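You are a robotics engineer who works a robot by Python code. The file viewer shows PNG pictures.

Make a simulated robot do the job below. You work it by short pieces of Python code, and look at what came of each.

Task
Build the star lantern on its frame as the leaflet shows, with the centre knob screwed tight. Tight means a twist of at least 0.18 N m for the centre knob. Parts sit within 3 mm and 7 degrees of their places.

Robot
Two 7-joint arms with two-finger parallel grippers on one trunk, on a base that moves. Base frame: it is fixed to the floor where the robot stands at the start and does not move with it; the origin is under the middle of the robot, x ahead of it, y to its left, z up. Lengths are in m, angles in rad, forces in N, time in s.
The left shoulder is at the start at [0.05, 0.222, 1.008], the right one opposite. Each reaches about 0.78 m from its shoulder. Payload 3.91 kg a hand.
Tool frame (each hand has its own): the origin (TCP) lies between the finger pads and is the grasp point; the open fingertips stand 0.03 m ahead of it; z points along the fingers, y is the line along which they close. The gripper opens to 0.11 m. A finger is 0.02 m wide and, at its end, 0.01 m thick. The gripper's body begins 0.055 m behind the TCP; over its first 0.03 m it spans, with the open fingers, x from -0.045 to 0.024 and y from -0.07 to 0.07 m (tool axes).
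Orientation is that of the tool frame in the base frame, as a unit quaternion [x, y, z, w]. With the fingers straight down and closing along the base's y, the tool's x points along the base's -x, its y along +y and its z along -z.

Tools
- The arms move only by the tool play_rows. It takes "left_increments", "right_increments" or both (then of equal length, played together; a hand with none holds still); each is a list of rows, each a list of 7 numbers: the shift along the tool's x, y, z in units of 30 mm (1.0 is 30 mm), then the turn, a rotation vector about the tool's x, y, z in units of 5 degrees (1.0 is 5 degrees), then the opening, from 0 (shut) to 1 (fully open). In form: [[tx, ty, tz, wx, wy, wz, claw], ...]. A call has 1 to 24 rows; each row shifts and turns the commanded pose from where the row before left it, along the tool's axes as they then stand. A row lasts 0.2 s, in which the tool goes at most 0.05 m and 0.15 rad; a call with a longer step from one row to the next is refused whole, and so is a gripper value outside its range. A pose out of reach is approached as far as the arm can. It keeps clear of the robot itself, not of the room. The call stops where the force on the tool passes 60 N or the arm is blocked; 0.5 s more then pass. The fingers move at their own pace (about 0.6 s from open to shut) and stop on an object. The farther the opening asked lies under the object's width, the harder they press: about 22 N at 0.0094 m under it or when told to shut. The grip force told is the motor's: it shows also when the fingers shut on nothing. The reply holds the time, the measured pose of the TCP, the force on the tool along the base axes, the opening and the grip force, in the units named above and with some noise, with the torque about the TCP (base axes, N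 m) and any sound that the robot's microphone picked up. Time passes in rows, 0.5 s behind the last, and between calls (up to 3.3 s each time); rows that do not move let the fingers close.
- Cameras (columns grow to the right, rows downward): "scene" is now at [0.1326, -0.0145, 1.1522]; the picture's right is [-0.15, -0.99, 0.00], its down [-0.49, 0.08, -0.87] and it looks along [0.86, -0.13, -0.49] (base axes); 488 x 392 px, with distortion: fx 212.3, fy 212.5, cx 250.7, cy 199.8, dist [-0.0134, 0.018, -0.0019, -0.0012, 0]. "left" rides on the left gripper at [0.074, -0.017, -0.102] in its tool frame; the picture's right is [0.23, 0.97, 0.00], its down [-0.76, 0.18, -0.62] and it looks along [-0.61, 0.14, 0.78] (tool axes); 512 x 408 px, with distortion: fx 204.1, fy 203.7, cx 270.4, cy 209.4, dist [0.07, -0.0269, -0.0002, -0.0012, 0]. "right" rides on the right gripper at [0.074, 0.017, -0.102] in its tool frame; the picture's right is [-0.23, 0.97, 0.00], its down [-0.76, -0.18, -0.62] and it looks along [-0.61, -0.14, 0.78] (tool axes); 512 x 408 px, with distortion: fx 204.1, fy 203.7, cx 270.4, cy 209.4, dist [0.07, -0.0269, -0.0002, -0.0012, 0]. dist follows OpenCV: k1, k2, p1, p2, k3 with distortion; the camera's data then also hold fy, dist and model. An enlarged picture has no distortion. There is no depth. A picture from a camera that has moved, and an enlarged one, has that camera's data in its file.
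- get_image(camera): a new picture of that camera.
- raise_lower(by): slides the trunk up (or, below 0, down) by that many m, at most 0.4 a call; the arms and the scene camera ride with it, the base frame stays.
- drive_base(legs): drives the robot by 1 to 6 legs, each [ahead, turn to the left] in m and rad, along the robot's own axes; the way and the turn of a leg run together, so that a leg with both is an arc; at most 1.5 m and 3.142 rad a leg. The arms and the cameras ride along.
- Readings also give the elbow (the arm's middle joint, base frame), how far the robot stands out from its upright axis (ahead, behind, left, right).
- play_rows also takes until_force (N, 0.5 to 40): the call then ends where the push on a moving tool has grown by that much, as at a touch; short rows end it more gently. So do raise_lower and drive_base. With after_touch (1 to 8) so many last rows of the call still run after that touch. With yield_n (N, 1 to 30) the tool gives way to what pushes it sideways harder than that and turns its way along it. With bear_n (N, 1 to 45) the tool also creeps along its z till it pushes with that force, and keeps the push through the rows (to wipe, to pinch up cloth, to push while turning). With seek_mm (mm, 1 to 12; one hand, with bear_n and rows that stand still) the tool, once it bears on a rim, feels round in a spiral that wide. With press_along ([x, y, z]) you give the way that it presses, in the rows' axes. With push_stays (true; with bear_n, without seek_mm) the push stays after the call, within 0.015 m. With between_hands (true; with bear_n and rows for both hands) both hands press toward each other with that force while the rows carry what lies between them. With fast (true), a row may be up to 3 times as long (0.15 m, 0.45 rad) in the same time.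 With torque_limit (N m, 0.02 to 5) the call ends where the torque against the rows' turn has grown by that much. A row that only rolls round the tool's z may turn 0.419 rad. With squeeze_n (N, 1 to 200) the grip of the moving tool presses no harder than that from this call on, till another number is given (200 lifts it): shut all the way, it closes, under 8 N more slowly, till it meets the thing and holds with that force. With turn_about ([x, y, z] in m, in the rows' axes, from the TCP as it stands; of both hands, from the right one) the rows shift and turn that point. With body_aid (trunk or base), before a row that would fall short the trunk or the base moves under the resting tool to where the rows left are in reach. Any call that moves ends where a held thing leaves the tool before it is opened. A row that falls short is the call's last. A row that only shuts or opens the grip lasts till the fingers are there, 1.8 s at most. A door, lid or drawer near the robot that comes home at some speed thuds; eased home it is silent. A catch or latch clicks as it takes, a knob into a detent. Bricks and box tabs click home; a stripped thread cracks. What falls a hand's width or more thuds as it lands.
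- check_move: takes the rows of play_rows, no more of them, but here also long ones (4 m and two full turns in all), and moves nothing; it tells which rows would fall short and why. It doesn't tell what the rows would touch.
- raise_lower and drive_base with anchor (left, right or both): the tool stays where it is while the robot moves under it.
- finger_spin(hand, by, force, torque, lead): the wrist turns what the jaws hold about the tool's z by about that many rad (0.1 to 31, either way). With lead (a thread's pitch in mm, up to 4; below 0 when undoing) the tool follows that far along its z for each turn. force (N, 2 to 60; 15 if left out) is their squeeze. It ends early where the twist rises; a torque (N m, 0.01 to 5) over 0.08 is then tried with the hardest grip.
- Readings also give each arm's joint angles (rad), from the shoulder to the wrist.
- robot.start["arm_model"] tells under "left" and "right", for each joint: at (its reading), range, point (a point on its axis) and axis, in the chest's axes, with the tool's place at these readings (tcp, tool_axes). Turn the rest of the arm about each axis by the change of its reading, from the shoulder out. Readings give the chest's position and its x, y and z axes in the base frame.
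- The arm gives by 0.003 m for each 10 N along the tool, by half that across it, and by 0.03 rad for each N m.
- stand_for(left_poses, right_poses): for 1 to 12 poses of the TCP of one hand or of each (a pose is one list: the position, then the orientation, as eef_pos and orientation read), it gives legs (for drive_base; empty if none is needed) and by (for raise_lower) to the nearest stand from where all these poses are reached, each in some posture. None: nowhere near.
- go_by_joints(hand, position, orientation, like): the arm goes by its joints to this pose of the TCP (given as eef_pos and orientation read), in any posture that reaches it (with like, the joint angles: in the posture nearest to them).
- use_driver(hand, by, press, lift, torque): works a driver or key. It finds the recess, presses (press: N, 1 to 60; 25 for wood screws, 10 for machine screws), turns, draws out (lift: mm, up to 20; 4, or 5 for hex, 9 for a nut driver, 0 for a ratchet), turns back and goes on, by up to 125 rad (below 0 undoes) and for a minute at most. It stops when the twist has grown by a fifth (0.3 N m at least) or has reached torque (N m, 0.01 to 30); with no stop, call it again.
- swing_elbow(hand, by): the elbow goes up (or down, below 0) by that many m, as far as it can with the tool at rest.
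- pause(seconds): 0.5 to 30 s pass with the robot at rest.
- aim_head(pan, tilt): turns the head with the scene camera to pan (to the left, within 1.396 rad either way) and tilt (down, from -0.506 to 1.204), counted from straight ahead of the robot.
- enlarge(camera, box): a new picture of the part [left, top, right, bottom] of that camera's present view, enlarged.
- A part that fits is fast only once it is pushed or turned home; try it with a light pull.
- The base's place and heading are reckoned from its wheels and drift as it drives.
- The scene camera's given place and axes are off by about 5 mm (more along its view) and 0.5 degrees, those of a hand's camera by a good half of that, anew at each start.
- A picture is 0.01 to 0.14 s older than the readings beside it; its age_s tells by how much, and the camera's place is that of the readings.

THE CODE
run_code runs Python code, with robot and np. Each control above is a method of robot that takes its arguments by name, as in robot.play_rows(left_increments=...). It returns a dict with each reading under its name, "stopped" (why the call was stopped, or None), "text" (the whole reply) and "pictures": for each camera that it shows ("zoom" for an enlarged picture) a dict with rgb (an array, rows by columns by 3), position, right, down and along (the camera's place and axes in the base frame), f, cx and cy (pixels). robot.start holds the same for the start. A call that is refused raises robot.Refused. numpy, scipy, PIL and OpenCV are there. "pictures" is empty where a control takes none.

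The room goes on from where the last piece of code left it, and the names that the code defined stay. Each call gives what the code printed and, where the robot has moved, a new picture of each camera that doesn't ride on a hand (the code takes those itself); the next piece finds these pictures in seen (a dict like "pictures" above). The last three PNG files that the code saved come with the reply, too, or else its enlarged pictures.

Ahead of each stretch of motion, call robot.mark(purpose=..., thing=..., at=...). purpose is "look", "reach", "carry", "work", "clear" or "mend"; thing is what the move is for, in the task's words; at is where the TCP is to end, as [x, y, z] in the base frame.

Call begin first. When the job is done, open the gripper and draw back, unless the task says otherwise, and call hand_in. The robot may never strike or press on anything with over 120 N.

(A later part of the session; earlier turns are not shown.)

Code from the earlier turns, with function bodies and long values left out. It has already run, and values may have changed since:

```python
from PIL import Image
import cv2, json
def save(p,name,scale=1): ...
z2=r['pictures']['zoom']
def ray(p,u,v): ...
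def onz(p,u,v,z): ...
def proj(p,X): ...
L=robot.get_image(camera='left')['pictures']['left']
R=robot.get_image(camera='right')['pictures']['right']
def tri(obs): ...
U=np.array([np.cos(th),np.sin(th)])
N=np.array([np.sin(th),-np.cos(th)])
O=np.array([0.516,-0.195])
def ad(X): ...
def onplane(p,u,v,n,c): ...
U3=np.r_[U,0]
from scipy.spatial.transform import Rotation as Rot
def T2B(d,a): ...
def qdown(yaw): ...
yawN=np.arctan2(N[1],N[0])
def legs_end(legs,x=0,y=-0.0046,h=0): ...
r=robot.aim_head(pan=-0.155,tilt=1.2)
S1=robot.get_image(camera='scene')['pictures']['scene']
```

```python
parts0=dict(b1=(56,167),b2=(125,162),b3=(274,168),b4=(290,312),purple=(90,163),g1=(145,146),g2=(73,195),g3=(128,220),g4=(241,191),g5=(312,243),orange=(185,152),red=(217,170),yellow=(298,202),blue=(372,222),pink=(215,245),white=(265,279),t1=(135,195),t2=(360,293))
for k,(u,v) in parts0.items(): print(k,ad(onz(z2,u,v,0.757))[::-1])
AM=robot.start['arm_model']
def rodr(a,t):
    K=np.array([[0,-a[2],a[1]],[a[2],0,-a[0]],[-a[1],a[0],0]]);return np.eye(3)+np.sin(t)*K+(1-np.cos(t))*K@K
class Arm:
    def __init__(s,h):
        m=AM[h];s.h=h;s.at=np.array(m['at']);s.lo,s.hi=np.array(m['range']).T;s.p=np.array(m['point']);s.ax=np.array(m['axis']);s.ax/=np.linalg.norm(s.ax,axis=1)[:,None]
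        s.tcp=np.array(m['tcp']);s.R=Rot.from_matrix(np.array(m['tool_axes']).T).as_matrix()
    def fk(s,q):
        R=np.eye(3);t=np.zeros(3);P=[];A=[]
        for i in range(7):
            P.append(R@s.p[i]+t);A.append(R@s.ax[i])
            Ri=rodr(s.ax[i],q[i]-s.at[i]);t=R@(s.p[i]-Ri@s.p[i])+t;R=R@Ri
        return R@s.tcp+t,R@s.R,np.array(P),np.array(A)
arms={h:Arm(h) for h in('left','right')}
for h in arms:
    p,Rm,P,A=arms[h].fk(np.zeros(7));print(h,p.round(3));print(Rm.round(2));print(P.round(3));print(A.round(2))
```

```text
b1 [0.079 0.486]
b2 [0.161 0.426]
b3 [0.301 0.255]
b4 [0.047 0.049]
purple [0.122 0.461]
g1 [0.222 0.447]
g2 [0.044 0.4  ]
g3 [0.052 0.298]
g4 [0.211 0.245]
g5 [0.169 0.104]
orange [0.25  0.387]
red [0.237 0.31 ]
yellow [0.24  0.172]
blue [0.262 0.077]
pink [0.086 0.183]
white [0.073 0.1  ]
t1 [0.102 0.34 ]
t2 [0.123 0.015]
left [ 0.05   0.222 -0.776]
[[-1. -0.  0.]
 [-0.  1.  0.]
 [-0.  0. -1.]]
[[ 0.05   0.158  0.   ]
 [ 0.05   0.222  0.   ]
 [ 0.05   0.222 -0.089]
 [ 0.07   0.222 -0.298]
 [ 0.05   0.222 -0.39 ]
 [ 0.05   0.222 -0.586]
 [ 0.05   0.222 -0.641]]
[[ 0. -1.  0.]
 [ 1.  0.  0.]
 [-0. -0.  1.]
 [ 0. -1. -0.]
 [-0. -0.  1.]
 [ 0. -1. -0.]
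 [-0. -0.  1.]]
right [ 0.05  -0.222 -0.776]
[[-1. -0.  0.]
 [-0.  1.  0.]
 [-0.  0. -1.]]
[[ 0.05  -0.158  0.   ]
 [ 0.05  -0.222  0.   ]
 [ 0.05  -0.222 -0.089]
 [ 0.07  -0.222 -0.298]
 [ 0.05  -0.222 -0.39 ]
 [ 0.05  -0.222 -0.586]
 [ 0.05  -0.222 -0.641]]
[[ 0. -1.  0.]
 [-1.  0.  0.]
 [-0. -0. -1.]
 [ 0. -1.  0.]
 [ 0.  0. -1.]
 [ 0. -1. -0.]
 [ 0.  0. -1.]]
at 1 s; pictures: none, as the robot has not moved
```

```python
R0=np.diag([-1.,1,-1])
e0=np.array([0.02,0,-0.298]);w0=np.array([-0.02,0,-0.288])
def Ry(t): return rodr(np.array([0,1.,0]),t)
def Rz(t): return rodr(np.array([0,0,1.]),t)
def Rx(t): return rodr(np.array([1.,0,0]),t)
_q4=np.linspace(0.14,2.513,400);_D=np.array([np.linalg.norm(e0+Ry(-q)@w0) for q in _q4])
PH=np.radians(np.arange(-180,180,6.))
def ik(h,p,Rm,marg=0.03):
    # chest frame; returns array of q, elbows, wrist
    sg=1 if h=='left' else -1
    Sh=np.array([0.05,sg*0.2222,0]);W=p-Rm[:,2]*0.19;v=W-Sh;D=np.linalg.norm(v)
    if D>_D[0] or D<_D[-1]: return None
    q4=np.interp(-D,-_D,_q4);v0=e0+Ry(-q4)@w0;v0/=np.linalg.norm(v0);v=v/D
    B0=np.stack([v0,[0,1,0],np.cross(v0,[0,1,0])],1)
    a=np.cross(v,[0,0,1.]);a/=np.linalg.norm(a);b=np.cross(v,a)
    y=np.cos(PH)[:,None]*a+np.sin(PH)[:,None]*b
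    B=np.stack([np.tile(v,(len(PH),1)),y,np.cross(v,y)],2)
    Rs=B@B0.T
    E=Rot.from_matrix(Rs).as_euler('YXZ')
    Rw=np.transpose(Rs@Ry(-q4),(0,2,1))@Rm@R0.T
    import warnings
    with warnings.catch_warnings():
        warnings.simplefilter('ignore');F=Rot.from_matrix(Rw).as_euler('ZYZ')
    out=[];el=[]
    wrap=lambda x:(x+np.pi)%(2*np.pi)-np.pi
    for E_ in (E,np.stack([E[:,0]+np.pi,np.pi-E[:,1],E[:,2]+np.pi],1)):
        for F_ in (F,np.stack([F[:,0]+np.pi,-F[:,1],F[:,2]+np.pi],1)):
            q=np.stack([-E_[:,0],sg*E_[:,1],sg*E_[:,2],np.full(len(PH),q4),F_[:,0],-F_[:,1],sg*F_[:,2]],1);q=wrap(q)
            ok=np.all((q>arms[h].lo+marg)&(q<arms[h].hi-marg),1)
            out.append(q[ok]);el.append((Sh+Rs@e0)[ok])
    q=np.concatenate(out)
    if len(q)==0: return None
    return q,np.concatenate(el),W,Sh
for h in arms:
    q,el,W,Sh=ik(h,np.array([0.4,0.1*(1 if h=='left' else -1),-0.2]),R0@Rz(0.4));print(len(q));print(arms[h].fk(q[len(q)//2])[:2])
# table frame (d,a,z); leaflet as prism
def segd2(P,A,B):
    AB=B-A;t=np.clip(((P-A)@AB)/(AB@AB),0,1);return np.linalg.norm(P-(A+t[...,None]*AB),axis=-1)
LEAF=dict(a0=0.565,a1=0.985,tri=np.array([[0.028,0.74],[0.185,1.0],[0.215,0.74]]))
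def leafdist(P):
    Q=P[...,[0,2]];t=LEAF['tri']
    dd=np.minimum.reduce([segd2(Q,t[i],t[(i+1)%3]) for i in range(3)])
    ins=np.ones(dd.shape,bool)
    for i in range(3):
        e=t[(i+1)%3]-t[i];ins&=(e[0]*(Q[...,1]-t[i][1])-e[1]*(Q[...,0]-t[i][0]))<0
    dd=np.where(ins,0,dd)
    da=np.maximum(0,np.maximum(LEAF['a0']-P[...,1],P[...,1]-LEAF['a1']))
    return np.hypot(dd,da)
def reach(h,st,H,p,yaw,marg=0.05):
    d,a,psi=st;Rb=Rz(psi);c=np.array([d,a,H])
    s=ik(h,Rb.T@(np.array(p)-c),Rb.T@Rz(yaw)@R0,marg)
    if s is None: return -1,None
    q,el,W,Sh=s;el=el@Rb.T+c;W=Rb@W+c;Sh=Rb@Sh+c
    t=np.linspace(0,1,8)[None,:,None]
    P=np.concatenate([Sh+(el[:,None]-Sh)*t,el[:,None]+(W-el[:,None])*t],1)
    cl=np.minimum(leafdist(P),P[...,2]-0.76).min(1)-0.05
    i=np.argmax(cl);return cl[i],q[i]
FC=np.array([0.405,0.885])
tg=dict(c=(0.405,0.885,0.80),bfar=(0.49,1.0,0.79),bback=(0.535,0.85,0.79),bR=(0.405,0.76,0.79),bN=(0.28,0.85,.79),bNL=(0.33,1.0,.79),tailB=(0.49,0.72,.78),tailN=(0.32,0.72,0.78))
for h,psis in (('right',(50,70,90,105)),('left',(-50,-70,-90))):
  for psi in psis:
    for a0 in (0.5,0.6,0.7,0.8,0.9):
        row=[]
        for k,p in tg.items():
            best=max((reach(h,(-0.18,a0,np.radians(psi)),H,p,np.radians(45))[0],H) for H in np.arange(1.0,1.241,0.04))
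            row.append('%5.2f@%.2f'%best if best[0]>-1 else '     -    ')
        print(h,psi,a0,' '.join(row))
```

```text
28
(array([ 0.39954839,  0.09982844, -0.19977083]), array([[-9.21058589e-01,  3.89424026e-01,  6.23372055e-05],
       [ 3.89424023e-01,  9.21058591e-01, -5.40265698e-05],
       [-7.84554629e-05, -2.54860308e-05, -9.99999997e-01]]))
28
(array([ 0.34355659,  0.07172444, -0.06905498]), array([[ 0.50048337,  0.81363119, -0.29583897],
       [ 0.42251219,  0.06870913,  0.90374914],
       [ 0.75564532, -0.57730698, -0.30938132]]))
right 50 0.5      -          -          -      0.10@1.16  0.04@1.08      -      0.05@1.00  0.08@1.20
right 50 0.6  0.08@1.16      -          -      0.14@1.20  0.04@1.24      -      0.11@1.20  0.08@1.24
right 50 0.7  0.14@1.20      -      0.02@1.08  0.15@1.24  0.04@1.24  0.08@1.12  0.15@1.24  0.08@1.24
right 50 0.8  0.15@1.24  0.05@1.16  0.10@1.20  0.15@1.16  0.04@1.24  0.09@1.16  0.16@1.24  0.08@1.16
right 50 0.9  0.15@1.16  0.13@1.24  0.13@1.24  0.15@1.20  0.04@1.24  0.09@1.24  0.16@1.24  0.08@1.20
right 70 0.5  0.08@1.16      -          -      0.15@1.24  0.04@1.24      -      0.13@1.24  0.08@1.24
right 70 0.6  0.14@1.24      -      0.05@1.12  0.16@1.24  0.04@1.24  0.08@1.16  0.16@1.24  0.08@1.24
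right 70 0.7  0.16@1.24  0.07@1.16  0.13@1.24  0.16@1.20  0.04@1.24  0.09@1.24  0.16@1.24  0.08@1.24
right 70 0.8  0.16@1.20  0.15@1.24  0.16@1.24  0.16@1.24  0.04@1.24  0.09@1.24  0.16@1.24  0.08@1.24
right 70 0.9  0.16@1.24  0.17@1.24  0.16@1.24  0.16@1.24  0.04@1.24  0.09@1.24  0.16@1.24  0.08@1.24
right 90 0.5  0.14@1.20      -      0.01@1.08  0.16@1.20  0.04@1.24  0.07@1.12  0.16@1.24  0.08@1.24
right 90 0.6  0.16@1.20  0.04@1.12  0.12@1.20  0.16@1.24  0.04@1.24  0.09@1.16  0.16@1.24  0.08@1.24
right 90 0.7  0.16@1.24  0.14@1.24  0.15@1.24  0.16@1.24  0.04@1.24  0.09@1.24  0.16@1.24  0.08@1.24
right 90 0.8  0.16@1.24  0.17@1.24  0.16@1.24  0.16@1.24  0.04@1.24  0.09@1.24  0.16@1.24  0.08@1.24
right 90 0.9  0.16@1.24  0.17@1.24  0.15@1.24  0.16@1.24  0.04@1.24  0.09@1.24  0.14@1.24  0.08@1.24
right 105 0.5  0.14@1.20      -      0.04@1.12  0.15@1.24  0.04@1.24  0.08@1.16  0.16@1.24  0.08@1.24
right 105 0.6  0.15@1.24  0.07@1.16  0.11@1.20  0.15@1.24  0.04@1.24  0.09@1.16  0.16@1.24  0.08@1.24
right 105 0.7  0.16@1.24  0.14@1.24  0.13@1.24  0.15@1.20  0.04@1.24  0.09@1.24  0.16@1.24  0.08@1.24
right 105 0.8  0.16@1.20  0.17@1.24  0.13@1.24  0.15@1.24  0.04@1.24  0.09@1.24  0.13@1.24  0.08@1.24
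right 105 0.9  0.15@1.24  0.17@1.24  0.10@1.20  0.14@1.24  0.04@1.24  0.09@1.24  0.07@1.16  0.08@1.24
left -50 0.5  0.14@1.20      -      0.04@1.12  0.15@1.20  0.04@1.24  0.08@1.12  0.15@1.24  0.08@1.24
left -50 0.6  0.15@1.20  0.07@1.16  0.11@1.20  0.15@1.20  0.04@1.24  0.09@1.16  0.16@1.24  0.08@1.20
left -50 0.7  0.15@1.20  0.14@1.24  0.13@1.24  0.15@1.16  0.04@1.24  0.09@1.24  0.15@1.24  0.08@1.24
left -50 0.8  0.15@1.20  0.16@1.24  0.13@1.24  0.15@1.24  0.04@1.24  0.09@1.20  0.13@1.24  0.08@1.24
left -50 0.9  0.15@1.16  0.17@1.24  0.10@1.20  0.14@1.20  0.04@1.24  0.09@1.24  0.07@1.16  0.08@1.24
left -70 0.5  0.13@1.20      -     -0.04@1.00  0.15@1.20  0.04@1.24  0.06@1.12  0.16@1.24  0.08@1.24
left -70 0.6  0.16@1.20  0.00@1.08  0.11@1.20  0.16@1.24  0.04@1.24  0.09@1.16  0.16@1.24  0.08@1.24
left -70 0.7  0.16@1.24  0.13@1.20  0.15@1.24  0.16@1.24  0.04@1.24  0.09@1.20  0.16@1.24  0.08@1.24
left -70 0.8  0.16@1.24  0.17@1.24  0.16@1.24  0.16@1.20  0.04@1.24  0.09@1.24  0.16@1.24  0.08@1.24
left -70 0.9  0.16@1.24  0.17@1.24  0.16@1.24  0.16@1.24  0.04@1.24  0.09@1.24  0.15@1.24  0.08@1.24
left -90 0.5  0.05@1.12      -          -      0.14@1.20  0.04@1.24      -      0.12@1.20  0.08@1.24
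left -90 0.6  0.14@1.20      -      0.01@1.08  0.16@1.24  0.04@1.24  0.07@1.12  0.16@1.24  0.08@1.24
left -90 0.7  0.16@1.24  0.04@1.12  0.12@1.20  0.16@1.24  0.04@1.24  0.09@1.16  0.16@1.24  0.08@1.24
left -90 0.8  0.16@1.24  0.14@1.24  0.15@1.24  0.16@1.24  0.04@1.24  0.09@1.24  0.16@1.24  0.08@1.24
left -90 0.9  0.16@1.24  0.17@1.24  0.16@1.24  0.16@1.24  0.04@1.24  0.09@1.24  0.16@1.24  0.08@1.24
at 1 s; pictures: none, as the robot has not moved
```

```python
import inspect
src='''
def ik(h,p,Rm,marg=0.03):
    sg=1 if h=='left' else -1
    Sh=np.array([0.05,sg*0.2222,0]);W=p-Rm[:,2]*0.19;v=W-Sh;D=np.linalg.norm(v)
    if D>_D[0] or D<_D[-1]: return None
    q4=np.interp(-D,-_D,_q4);v0=e0+Ry(-q4)@w0;v0/=np.linalg.norm(v0);v=v/D
    B0=np.stack([v0,[0,1,0],np.cross(v0,[0,1,0])],1)
    a=np.cross(v,[0,0,1.]);a/=np.linalg.norm(a);b=np.cross(v,a)
    y=np.cos(PH)[:,None]*a+np.sin(PH)[:,None]*b
    B=np.stack([np.tile(v,(len(PH),1)),y,np.cross(v,y)],2)
    Rs=B@B0.T
    Rw=np.transpose(Rs@Ry(-q4),(0,2,1))@Rm@R0.T
    E=Rot.from_matrix(Rs).as_euler('YXZ');F=Rot.from_matrix(Rw).as_euler('ZYZ')
    out=[];el=[]
    for E_ in (E,np.stack([E[:,0]+np.pi,np.pi-E[:,1],E[:,2]+np.pi],1)):
        for F_ in (F,np.stack([F[:,0]+np.pi,-F[:,1],F[:,2]+np.pi],1)):
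            q=np.stack([-E_[:,0],sg*E_[:,1],sg*E_[:,2],np.full(len(PH),q4),sg*F_[:,0],-F_[:,1],sg*F_[:,2]],1);q=wrap(q)
            ok=np.all((q>arms[h].lo+marg)&(q<arms[h].hi-marg),1)
            out.append(q[ok]);el.append((Sh+Rs@e0)[ok])
    q=np.concatenate(out)
    if len(q)==0: return None
    return q,np.concatenate(el),W,Sh
'''
import warnings; warnings.simplefilter('ignore')
wrap=lambda x:(x+np.pi)%(2*np.pi)-np.pi
exec(src)
rng=np.random.default_rng(0);res=[]
import time;t0=time.time()
for i in range(40):
    d,a=rng.uniform(0.42,0.6),rng.uniform(0.4,0.9)
    poses=[list(np.r_[T2B(d,a),0.79,qdown(yawN+0.5)])]
    r=robot.stand_for(left_poses=poses)
    if r.get('legs'):
        x,y,hh=legs_end(r['legs']);res.append((round(np.degrees(wrap(hh-yawN))),*ad([x,y])[::-1],round(d,2)))
    if time.time()-t0>60:break
for x in sorted(res):print(x)
```

```text
(-37, np.float64(-0.222), np.float64(0.271), 0.43)
(-37, np.float64(-0.222), np.float64(0.271), 0.43)
(-37, np.float64(-0.222), np.float64(0.271), 0.46)
(-37, np.float64(-0.222), np.float64(0.271), 0.49)
(-37, np.float64(-0.193), np.float64(0.436), 0.44)
(-37, np.float64(-0.193), np.float64(0.436), 0.46)
(-37, np.float64(-0.193), np.float64(0.436), 0.47)
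(-37, np.float64(-0.193), np.float64(0.436), 0.47)
(-37, np.float64(-0.193), np.float64(0.436), 0.48)
(-37, np.float64(-0.193), np.float64(0.436), 0.49)
(-37, np.float64(-0.193), np.float64(0.436), 0.51)
(-37, np.float64(-0.193), np.float64(0.436), 0.51)
(-37, np.float64(-0.193), np.float64(0.436), 0.52)
(-37, np.float64(-0.193), np.float64(0.436), 0.53)
(-37, np.float64(-0.193), np.float64(0.436), 0.53)
(-37, np.float64(-0.179), np.float64(0.706), 0.44)
(-37, np.float64(-0.179), np.float64(0.706), 0.44)
(-37, np.float64(-0.179), np.float64(0.706), 0.46)
(-37, np.float64(-0.179), np.float64(0.706), 0.49)
(-37, np.float64(-0.179), np.float64(0.706), 0.5)
(-37, np.float64(-0.179), np.float64(0.706), 0.5)
(-37, np.float64(-0.179), np.float64(0.706), 0.51)
(-37, np.float64(-0.179), np.float64(0.706), 0.52)
(-37, np.float64(-0.179), np.float64(0.706), 0.53)
(-37, np.float64(-0.179), np.float64(0.706), 0.53)
(-37, np.float64(-0.179), np.float64(0.706), 0.53)
at 1 s; pictures: scene
```

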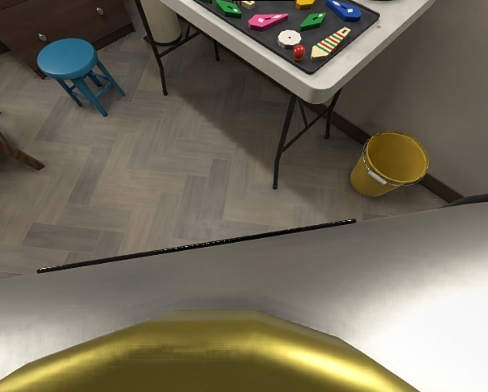

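```python
G=T2B(-0.19,0.56);v=G-np.array([-0.0002,-0.0046]);h1=np.arctan2(v[1],v[0]);dist=np.linalg.norm(v)
hmid=yawN+np.radians(8);print(G,h1,dist,hmid-h1)
robot.mark(purpose='reach',thing='parts and frame on the table',at=[*(G+Rz(hmid)[:2,:2]@[0.413,0.22]),1.14])
r=robot.raise_lower(by=0.14);print(r['stopped'])
r=robot.aim_head(pan=0.0,tilt=0.8)
r=robot.drive_base(legs=[[0,float(h1)],[float(dist),0],[0,float(hmid-h1)]]);print(r['text'])
def pics(names=('scene','left','right')):
    return [robot.get_image(camera=c)['pictures'][c] for c in names]
S2,L2,R2=pics()
save(S2,'a.png',2.5);save(L2,'b.png',2);save(R2,'c.png',2)
```

```text
[0.85144558 0.29200745] 0.335137862415424 0.9018182638320045 -1.1257720135688554
None
clock: 14.7
left_eef_pos: [1.0908, 0.62, 1.1362]
left_orientation: [-0.173, 0.985, 0.0, 0.0]
left_ft_force: [-0.5, -0.9, -0.3]
left_torque: [-0.02, 0.01, 0.04]
left_finger_gap: 0.1102
left_gripper_force: 0.1
left_joint angles: [1.785, 0.819, -1.243, 1.758, 1.826, -2.012, 1.021]
left_elbow: [0.8775, 0.7642, 1.1989]
right_eef_pos: [1.1795, 0.293, 1.156]
right_orientation: [-0.171, 0.985, 0.0, 0.0]
right_ft_force: [0.1, 0.7, 0.1]
right_torque: [0.05, 0.0, 0.01]
right_finger_gap: 0.1098
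right_gripper_force: 0.2
right_joint angles: [1.815, 0.565, -1.196, 1.766, -1.241, 2.012, -1.826]
right_elbow: [1.1848, 0.0342, 1.2205]
trunk travel left (down, up): [-0.389, 0.093]
robot x, y, heading: [0.7744, 0.2756, 0.353]
stands out: [0.459, 0.293, 0.496, 0.434]
chest position: [0.7758, 0.2763, 1.1474]
chest axes: [[0.941, 0.3383, 0.0], [-0.3383, 0.941, 0.0], [0.0, 0.0, 1.0]]
head pan, tilt: [0.0, 0.799]
stops so far: 1
stopped in leg 2: the robot was blocked (the scanner: something stands in the base's way); the commanded pose is now the measured one
at 15 s; pictures: scene, a.png, b.png, c.png
```

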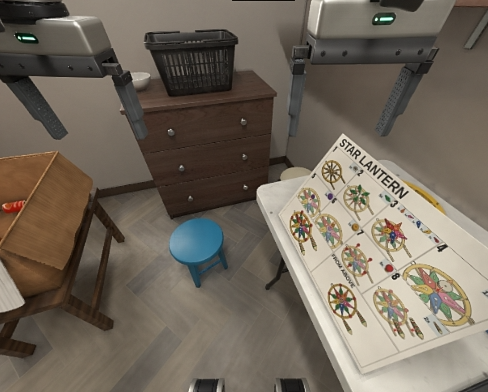

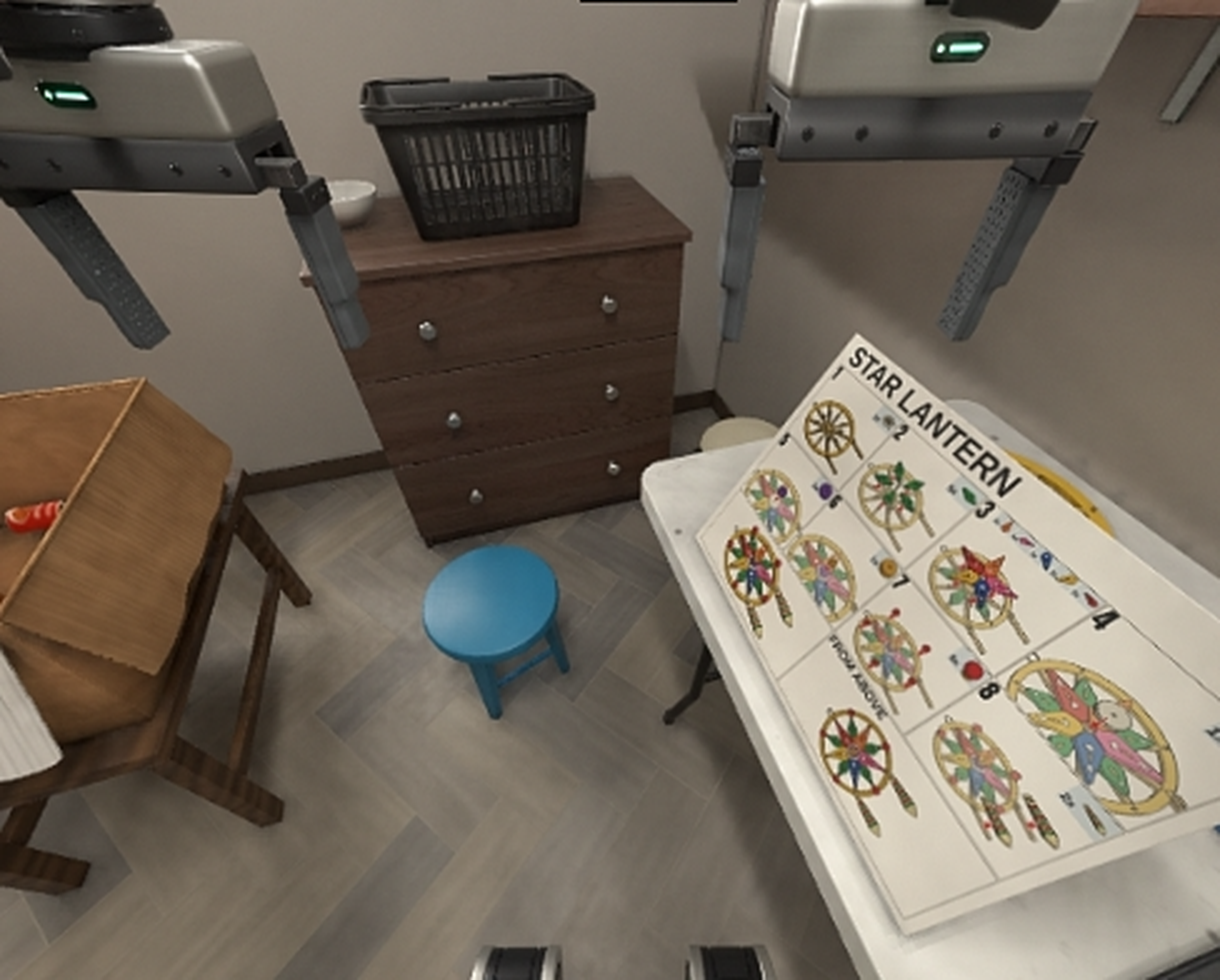

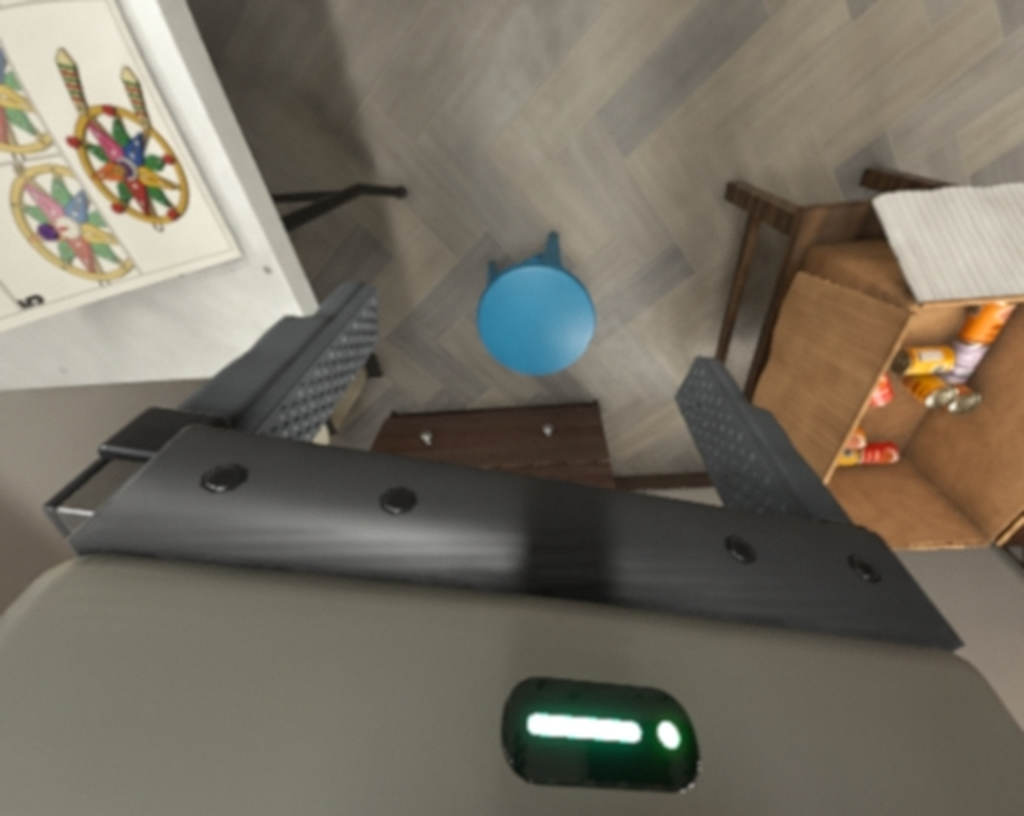

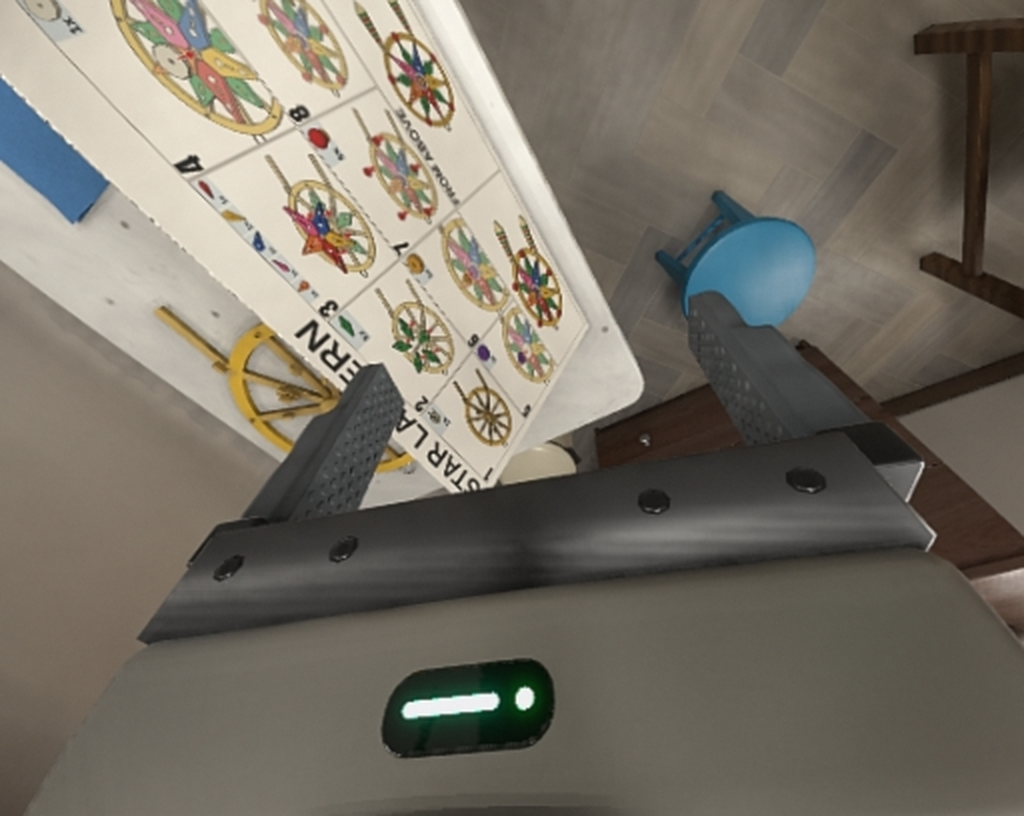

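```python
print('odo',ad([0.7744,0.2756]),np.degrees(0.353-yawN))
for n,(u,v) in dict(e1=(652,500),e2=(868,975),bl=(697,540),br=(908,935)).items(): print(n,ad(onz(S2,u/2.5,v/2.5,0.742)))
print(tri([(S2,697/2.5,540/2.5),(L2,120,128),(R2,587/2,322/2)]))
print(tri([(S2,679/2.5,532/2.5),(L2,134,135),(R2,604/2,328/2)]))
for n,(u,v) in dict(leg3=(667,720),stool=(496,716),stool2=(565,670)).items(): print(n,ad(onz(S2,u/2.5,v/2.5,0)))
def zoom(cam,box): return robot.enlarge(camera=cam,box=[int(b) for b in box])['pictures']['zoom']
# rectify leaflet
def rect(p,origin,ex,ey,w,h,res):
    xs,ys=np.meshgrid(np.arange(int(w/res))*res,np.arange(int(h/res))*res)
    X=np.array(origin)+xs[...,None]*np.array(ex)+ys[...,None]*np.array(ey)
    uv=proj(p,X.reshape(-1,3)).reshape(*xs.shape,2).astype('float32')
    return cv2.remap(np.asarray(p['rgb']).astype('uint8'),uv[...,0],uv[...,1],cv2.INTER_CUBIC)
up=np.r_[N*0.15,0.258];up/=np.linalg.norm(up)
org=np.r_[T2B(0.03,1.0),0.742]+up*0.32
def mosaic(cam,boxes,origin,ex,ey,w,h,res):
    out=None
    for b in boxes:
        z=zoom(cam,b);im=rect(z,origin,ex,ey,w,h,res)
        m=rect(dict(z,rgb=np.full_like(z['rgb'],255)),origin,ex,ey,w,h,res)[...,0]>254
        if out is None: out=im
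        else: out[m]=im[m]
    return out
boxes=[[x,y,x+100,y+80] for x in (275,335,388) for y in (130,190,250,310)]
im=mosaic('scene',boxes,org,-U3,-up,0.46,0.34,0.0003);Image.fromarray(im).save('a.png')
save(zoom('scene',[315,275,385,340]),'b.png',2)
```

```text
odo [ 0.488 -0.223] 73.52541016811806
e1 [ 1.083 -0.006]
e2 [ 0.576 -0.011]
bl [0.999 0.026]
br [0.586 0.032]
(array([1.33923835, 0.37763361, 0.74307928]), [array([ 1.5, -1.4]), array([ 2.2, -1.5]), array([ 0.6, -0.1])])
(array([1.34630719, 0.40371825, 0.73766922]), [array([ 1.4, -0.8]), array([ 1.4, -0.2]), array([ 0.7, -0.6])])
leg3 [1.057 0.05 ]
stool [ 1.185 -0.337]
stool2 [ 1.252 -0.154]
at 15 s; pictures: a.png, b.png
```

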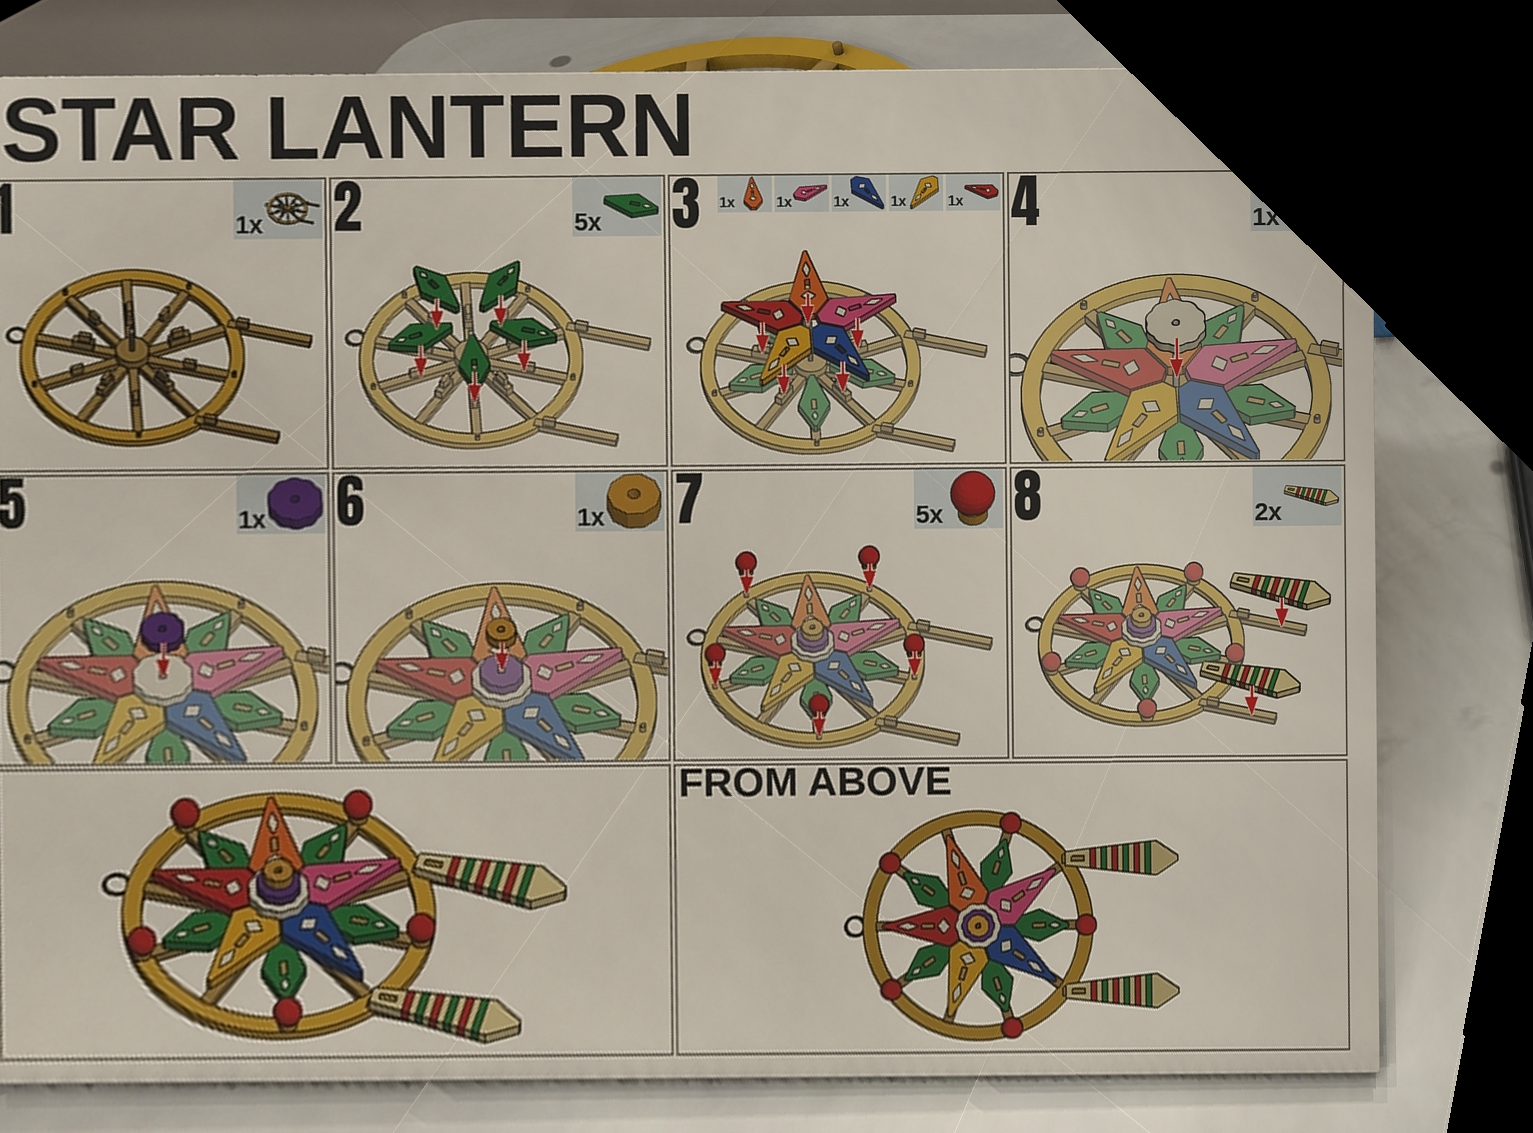

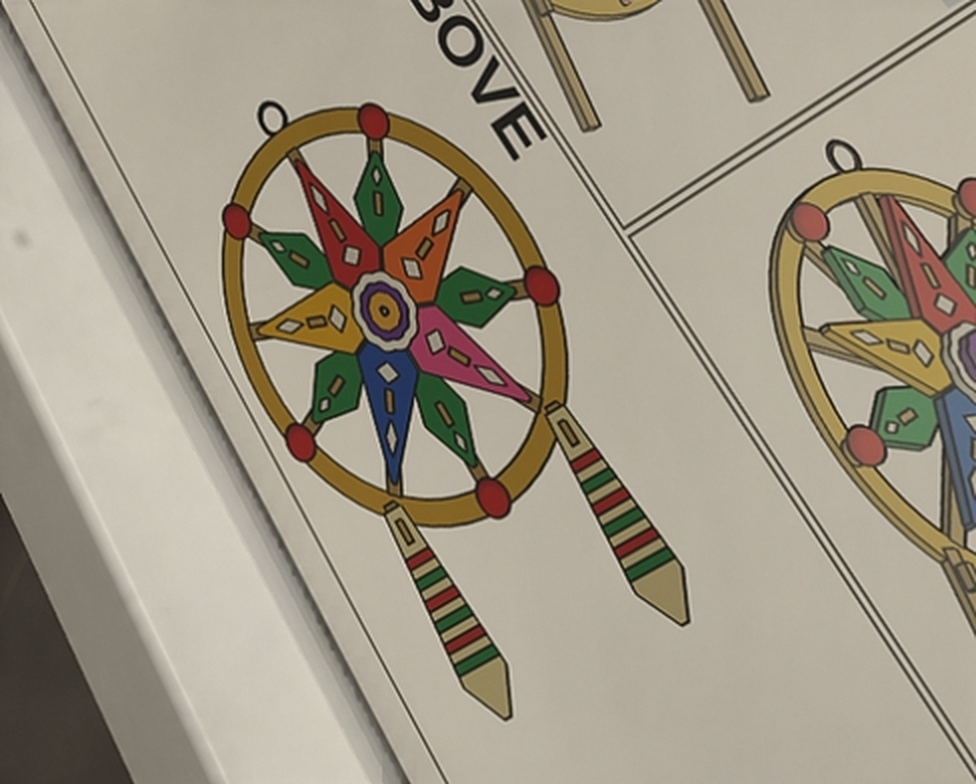

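```python
def lp(px,py): return org-U3*px*0.0003-up*py*0.0003
def lzoom(x0,y0,x1,y1,res):
    uv=proj(S2,[lp(x0,y0),lp(x1,y0),lp(x0,y1),lp(x1,y1)]);lo=uv.min(0);hi=uv.max(0)
    z=zoom('scene',[max(lo[0],0),max(lo[1],0),min(hi[0]+1,488),min(hi[1]+1,392)])
    return rect(z,lp(x0,y0),-U3,-up,(x1-x0)*0.0003,(y1-y0)*0.0003,res)
top=lzoom(835,800,1195,1055,0.000075);Image.fromarray(top).save('a.png')
Image.fromarray(lzoom(0,240,670,470,0.00013)).save('b.png')
Image.fromarray(lzoom(90,780,580,1055,0.00011)).save('c.png')
```

```text
at 15 s; pictures: a.png, b.png, c.png
```

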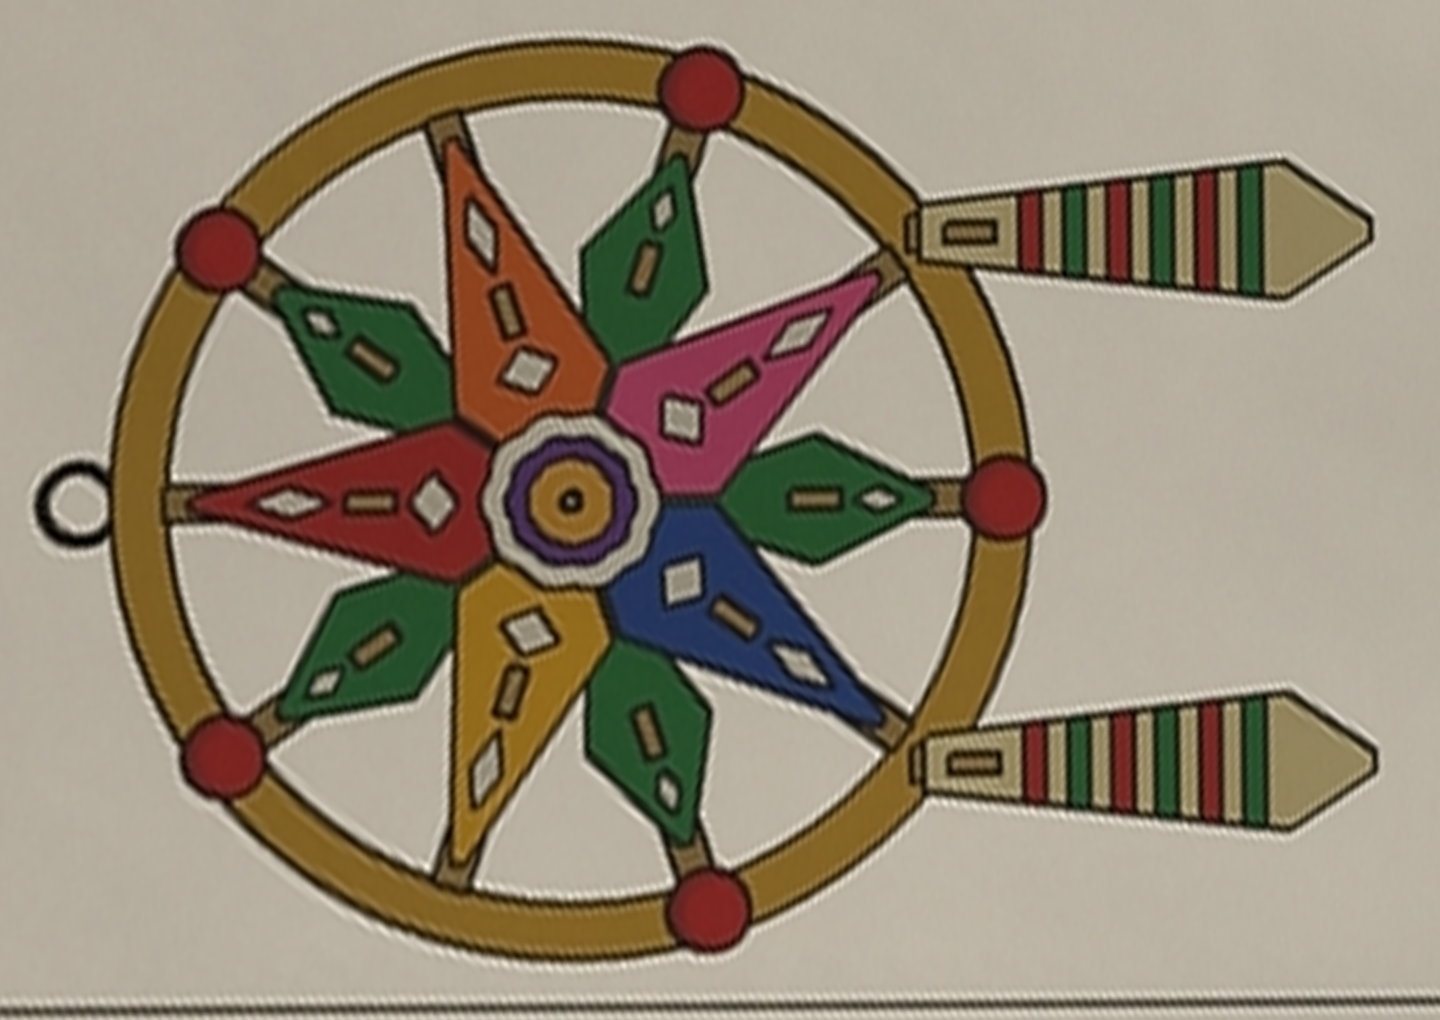

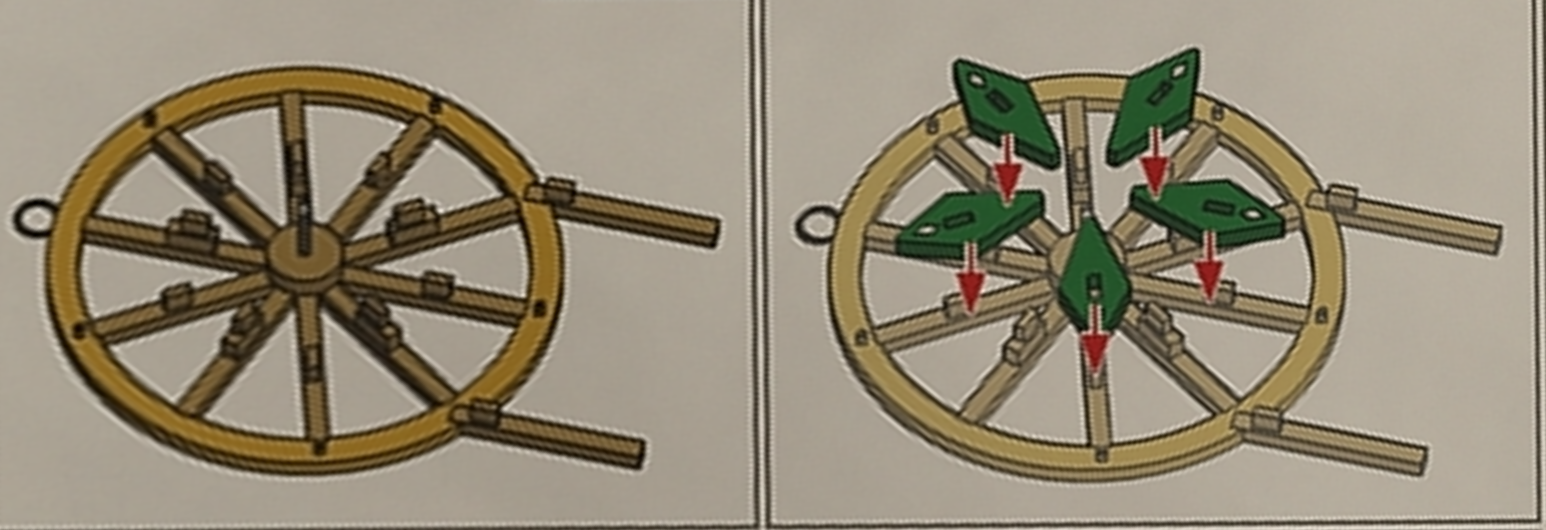

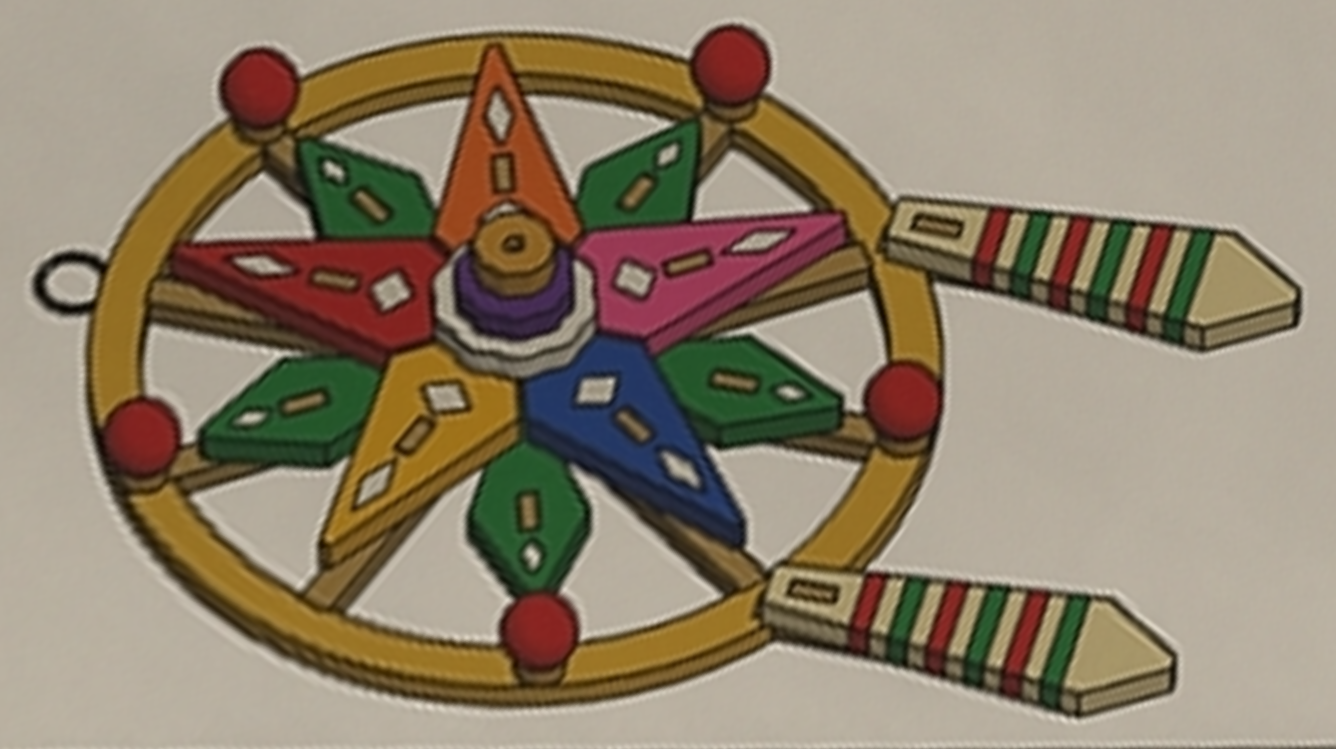

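```python
O=O+U*0.018-N*0.006
print(S2['position'])
z=zoom('scene',[170,340,330,392]);save(z,'a.png',2)
z=zoom('right',[200,0,512,120]);save(z,'b.png',2)
for u in (190,224,276,308):
  for zz in (0.1,0.4,0.7): print(u,zz,(Rz(-0.353)@(onz(S2,u,379,zz)-[0.7744,0.2756,0])).round(3))
```

```text
[0.8915 0.3181 1.266 ]
190 0.1 [0.206 0.253 0.1  ]
190 0.4 [0.185 0.188 0.4  ]
190 0.7 [0.164 0.123 0.7  ]
224 0.1 [0.205 0.11  0.1  ]
224 0.4 [0.184 0.082 0.4  ]
224 0.7 [0.163 0.053 0.7  ]
276 0.1 [ 0.202 -0.109  0.1  ]
276 0.4 [ 0.182 -0.081  0.4  ]
276 0.7 [ 0.162 -0.053  0.7  ]
308 0.1 [ 0.202 -0.244  0.1  ]
308 0.4 [ 0.182 -0.181  0.4  ]
308 0.7 [ 0.162 -0.119  0.7  ]
at 15 s; pictures: a.png, b.png
```

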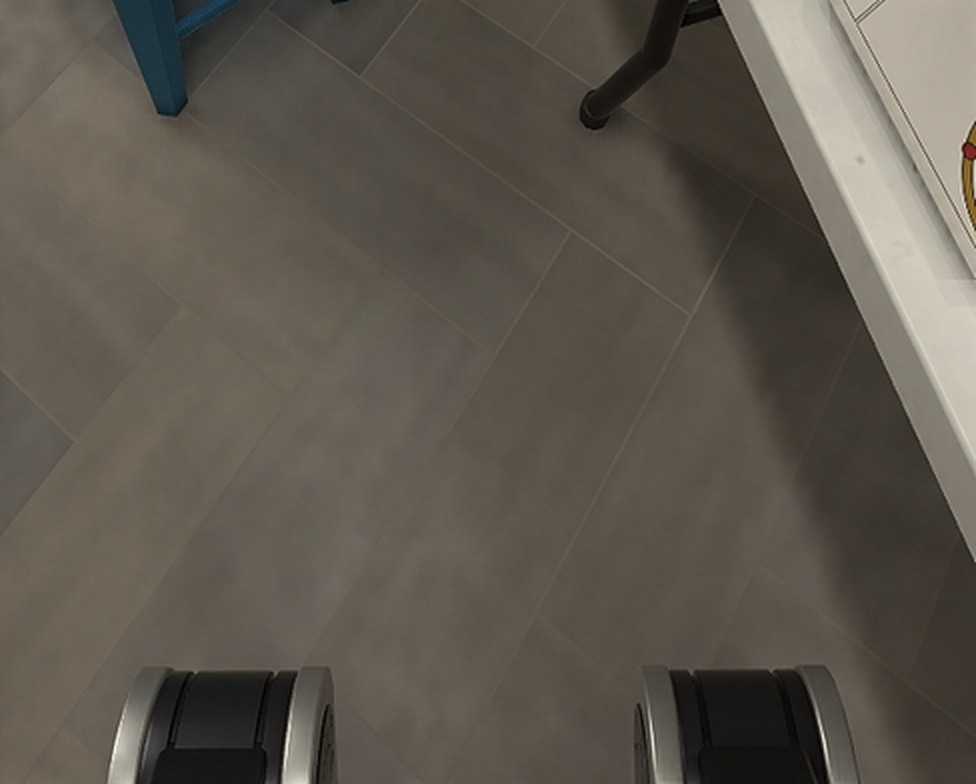

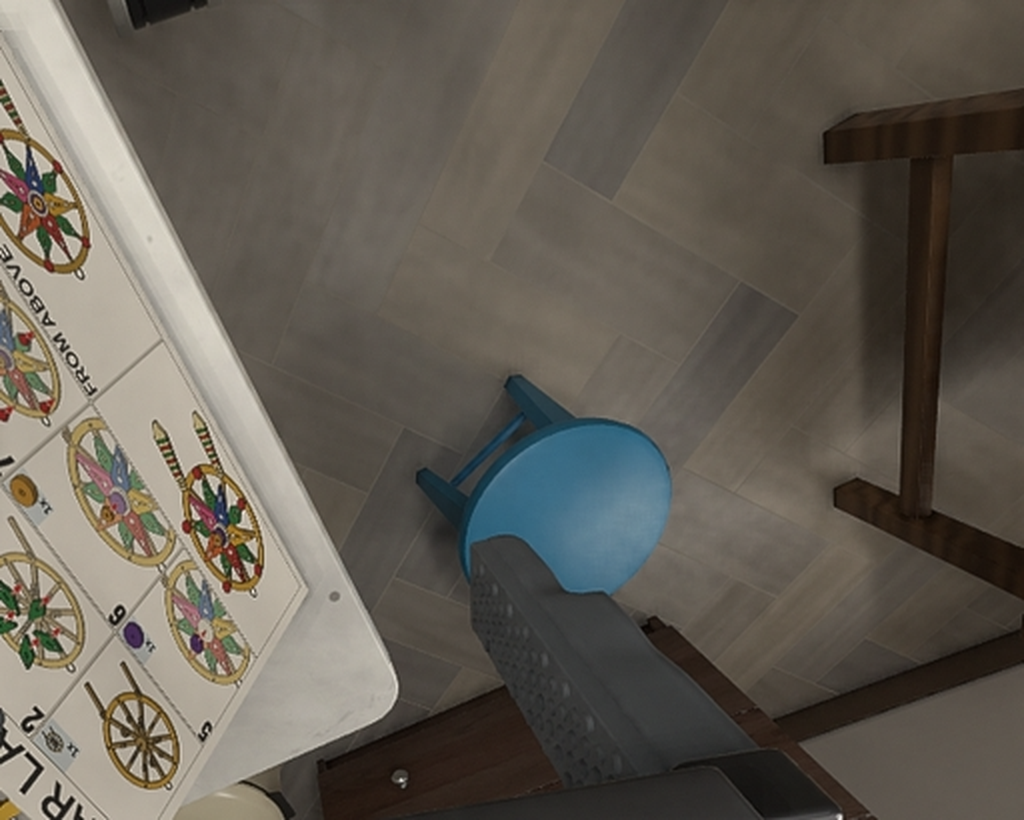

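```python
za=zoom('scene',[170,340,330,392]);zb=zoom('right',[200,0,512,120])
for a_,b_ in [((645,667),(207,8)),((826,667),(132,30))]:
    X,e=tri([(za,a_[0]/2,a_[1]/2),(zb,b_[0]/2,b_[1]/2)]);print((Rz(-0.353)@(X-[0.7744,0.2756,0])).round(3),e,ad(X))
for psi in (-45,-60,-75,-90):
  for a0 in (0.47,0.56):
    row=[]
    for k,p in dict(c=(0.405,0.885,0.82),gfar=(0.45,0.945,0.782),gback=(0.475,0.862,0.782),bfar=(0.49,1.0,0.79),bback=(0.535,0.85,0.79),tailB=(0.49,0.72,.78),blue=(0.262,0.077,0.777),t2=(0.11,0.02,.777),g5=(0.169,0.104,.777),b4=(0.047,0.049,.785),b1=(0.079,0.486,0.785),g2=(0.044,0.4,0.777)).items():
        ok=[H for H in np.arange(1.0,1.241,0.02) if reach('left',(-0.217,a0,np.radians(psi)),H,p,np.radians(0))[0]>0.02]
        row.append(k+(':%.2f-%.2f'%(min(ok),max(ok)) if ok else ':-'))
    print(psi,a0,' '.join(row))
```

```text
[ 0.182 -0.086  0.401] [array([5.9, 3.4]), array([3.6, 1.2])] [ 0.621 -0.082]
[ 0.183 -0.16   0.451] [array([-4. , -2.6]), array([-2.4, -1. ])] [ 0.6   -0.012]
-45 0.47 c:1.00-1.24 gfar:- gback:1.06-1.10 bfar:- bback:- tailB:1.00-1.22 blue:- t2:- g5:1.00-1.22 b4:1.00-1.14 b1:1.16-1.24 g2:1.08-1.24
-45 0.56 c:1.00-1.24 gfar:1.00-1.18 gback:1.00-1.22 bfar:- bback:- tailB:1.00-1.24 blue:- t2:- g5:- b4:- b1:1.10-1.24 g2:1.00-1.24
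-60 0.47 c:1.00-1.24 gfar:- gback:- bfar:- bback:- tailB:1.00-1.22 blue:1.00-1.22 t2:1.00-1.22 g5:1.00-1.24 b4:1.00-1.24 b1:1.20-1.24 g2:1.16-1.24
-60 0.56 c:1.00-1.24 gfar:1.02-1.16 gback:1.00-1.22 bfar:- bback:- tailB:1.00-1.24 blue:- t2:- g5:1.00-1.16 b4:1.00-1.06 b1:1.16-1.24 g2:1.00-1.24
-75 0.47 c:1.00-1.16 gfar:- gback:- bfar:- bback:- tailB:1.00-1.20 blue:1.00-1.24 t2:1.00-1.24 g5:1.00-1.24 b4:1.00-1.24 b1:1.20-1.24 g2:1.20-1.24
-75 0.56 c:1.00-1.24 gfar:- gback:1.02-1.18 bfar:- bback:- tailB:1.00-1.24 blue:1.00-1.16 t2:1.00-1.14 g5:1.00-1.24 b4:1.00-1.24 b1:1.20-1.24 g2:1.14-1.24
-90 0.47 c:- gfar:- gback:- bfar:- bback:- tailB:1.00-1.10 blue:1.00-1.24 t2:1.00-1.24 g5:1.00-1.24 b4:1.00-1.24 b1:1.20-1.24 g2:1.20-1.24
-90 0.56 c:1.06-1.22 gfar:- gback:- bfar:- bback:- tailB:1.00-1.22 blue:1.00-1.24 t2:1.00-1.24 g5:1.00-1.24 b4:1.00-1.24 b1:1.20-1.24 g2:1.18-1.24
at 15 s; pictures: 111_zoom.png, 112_zoom.png
```

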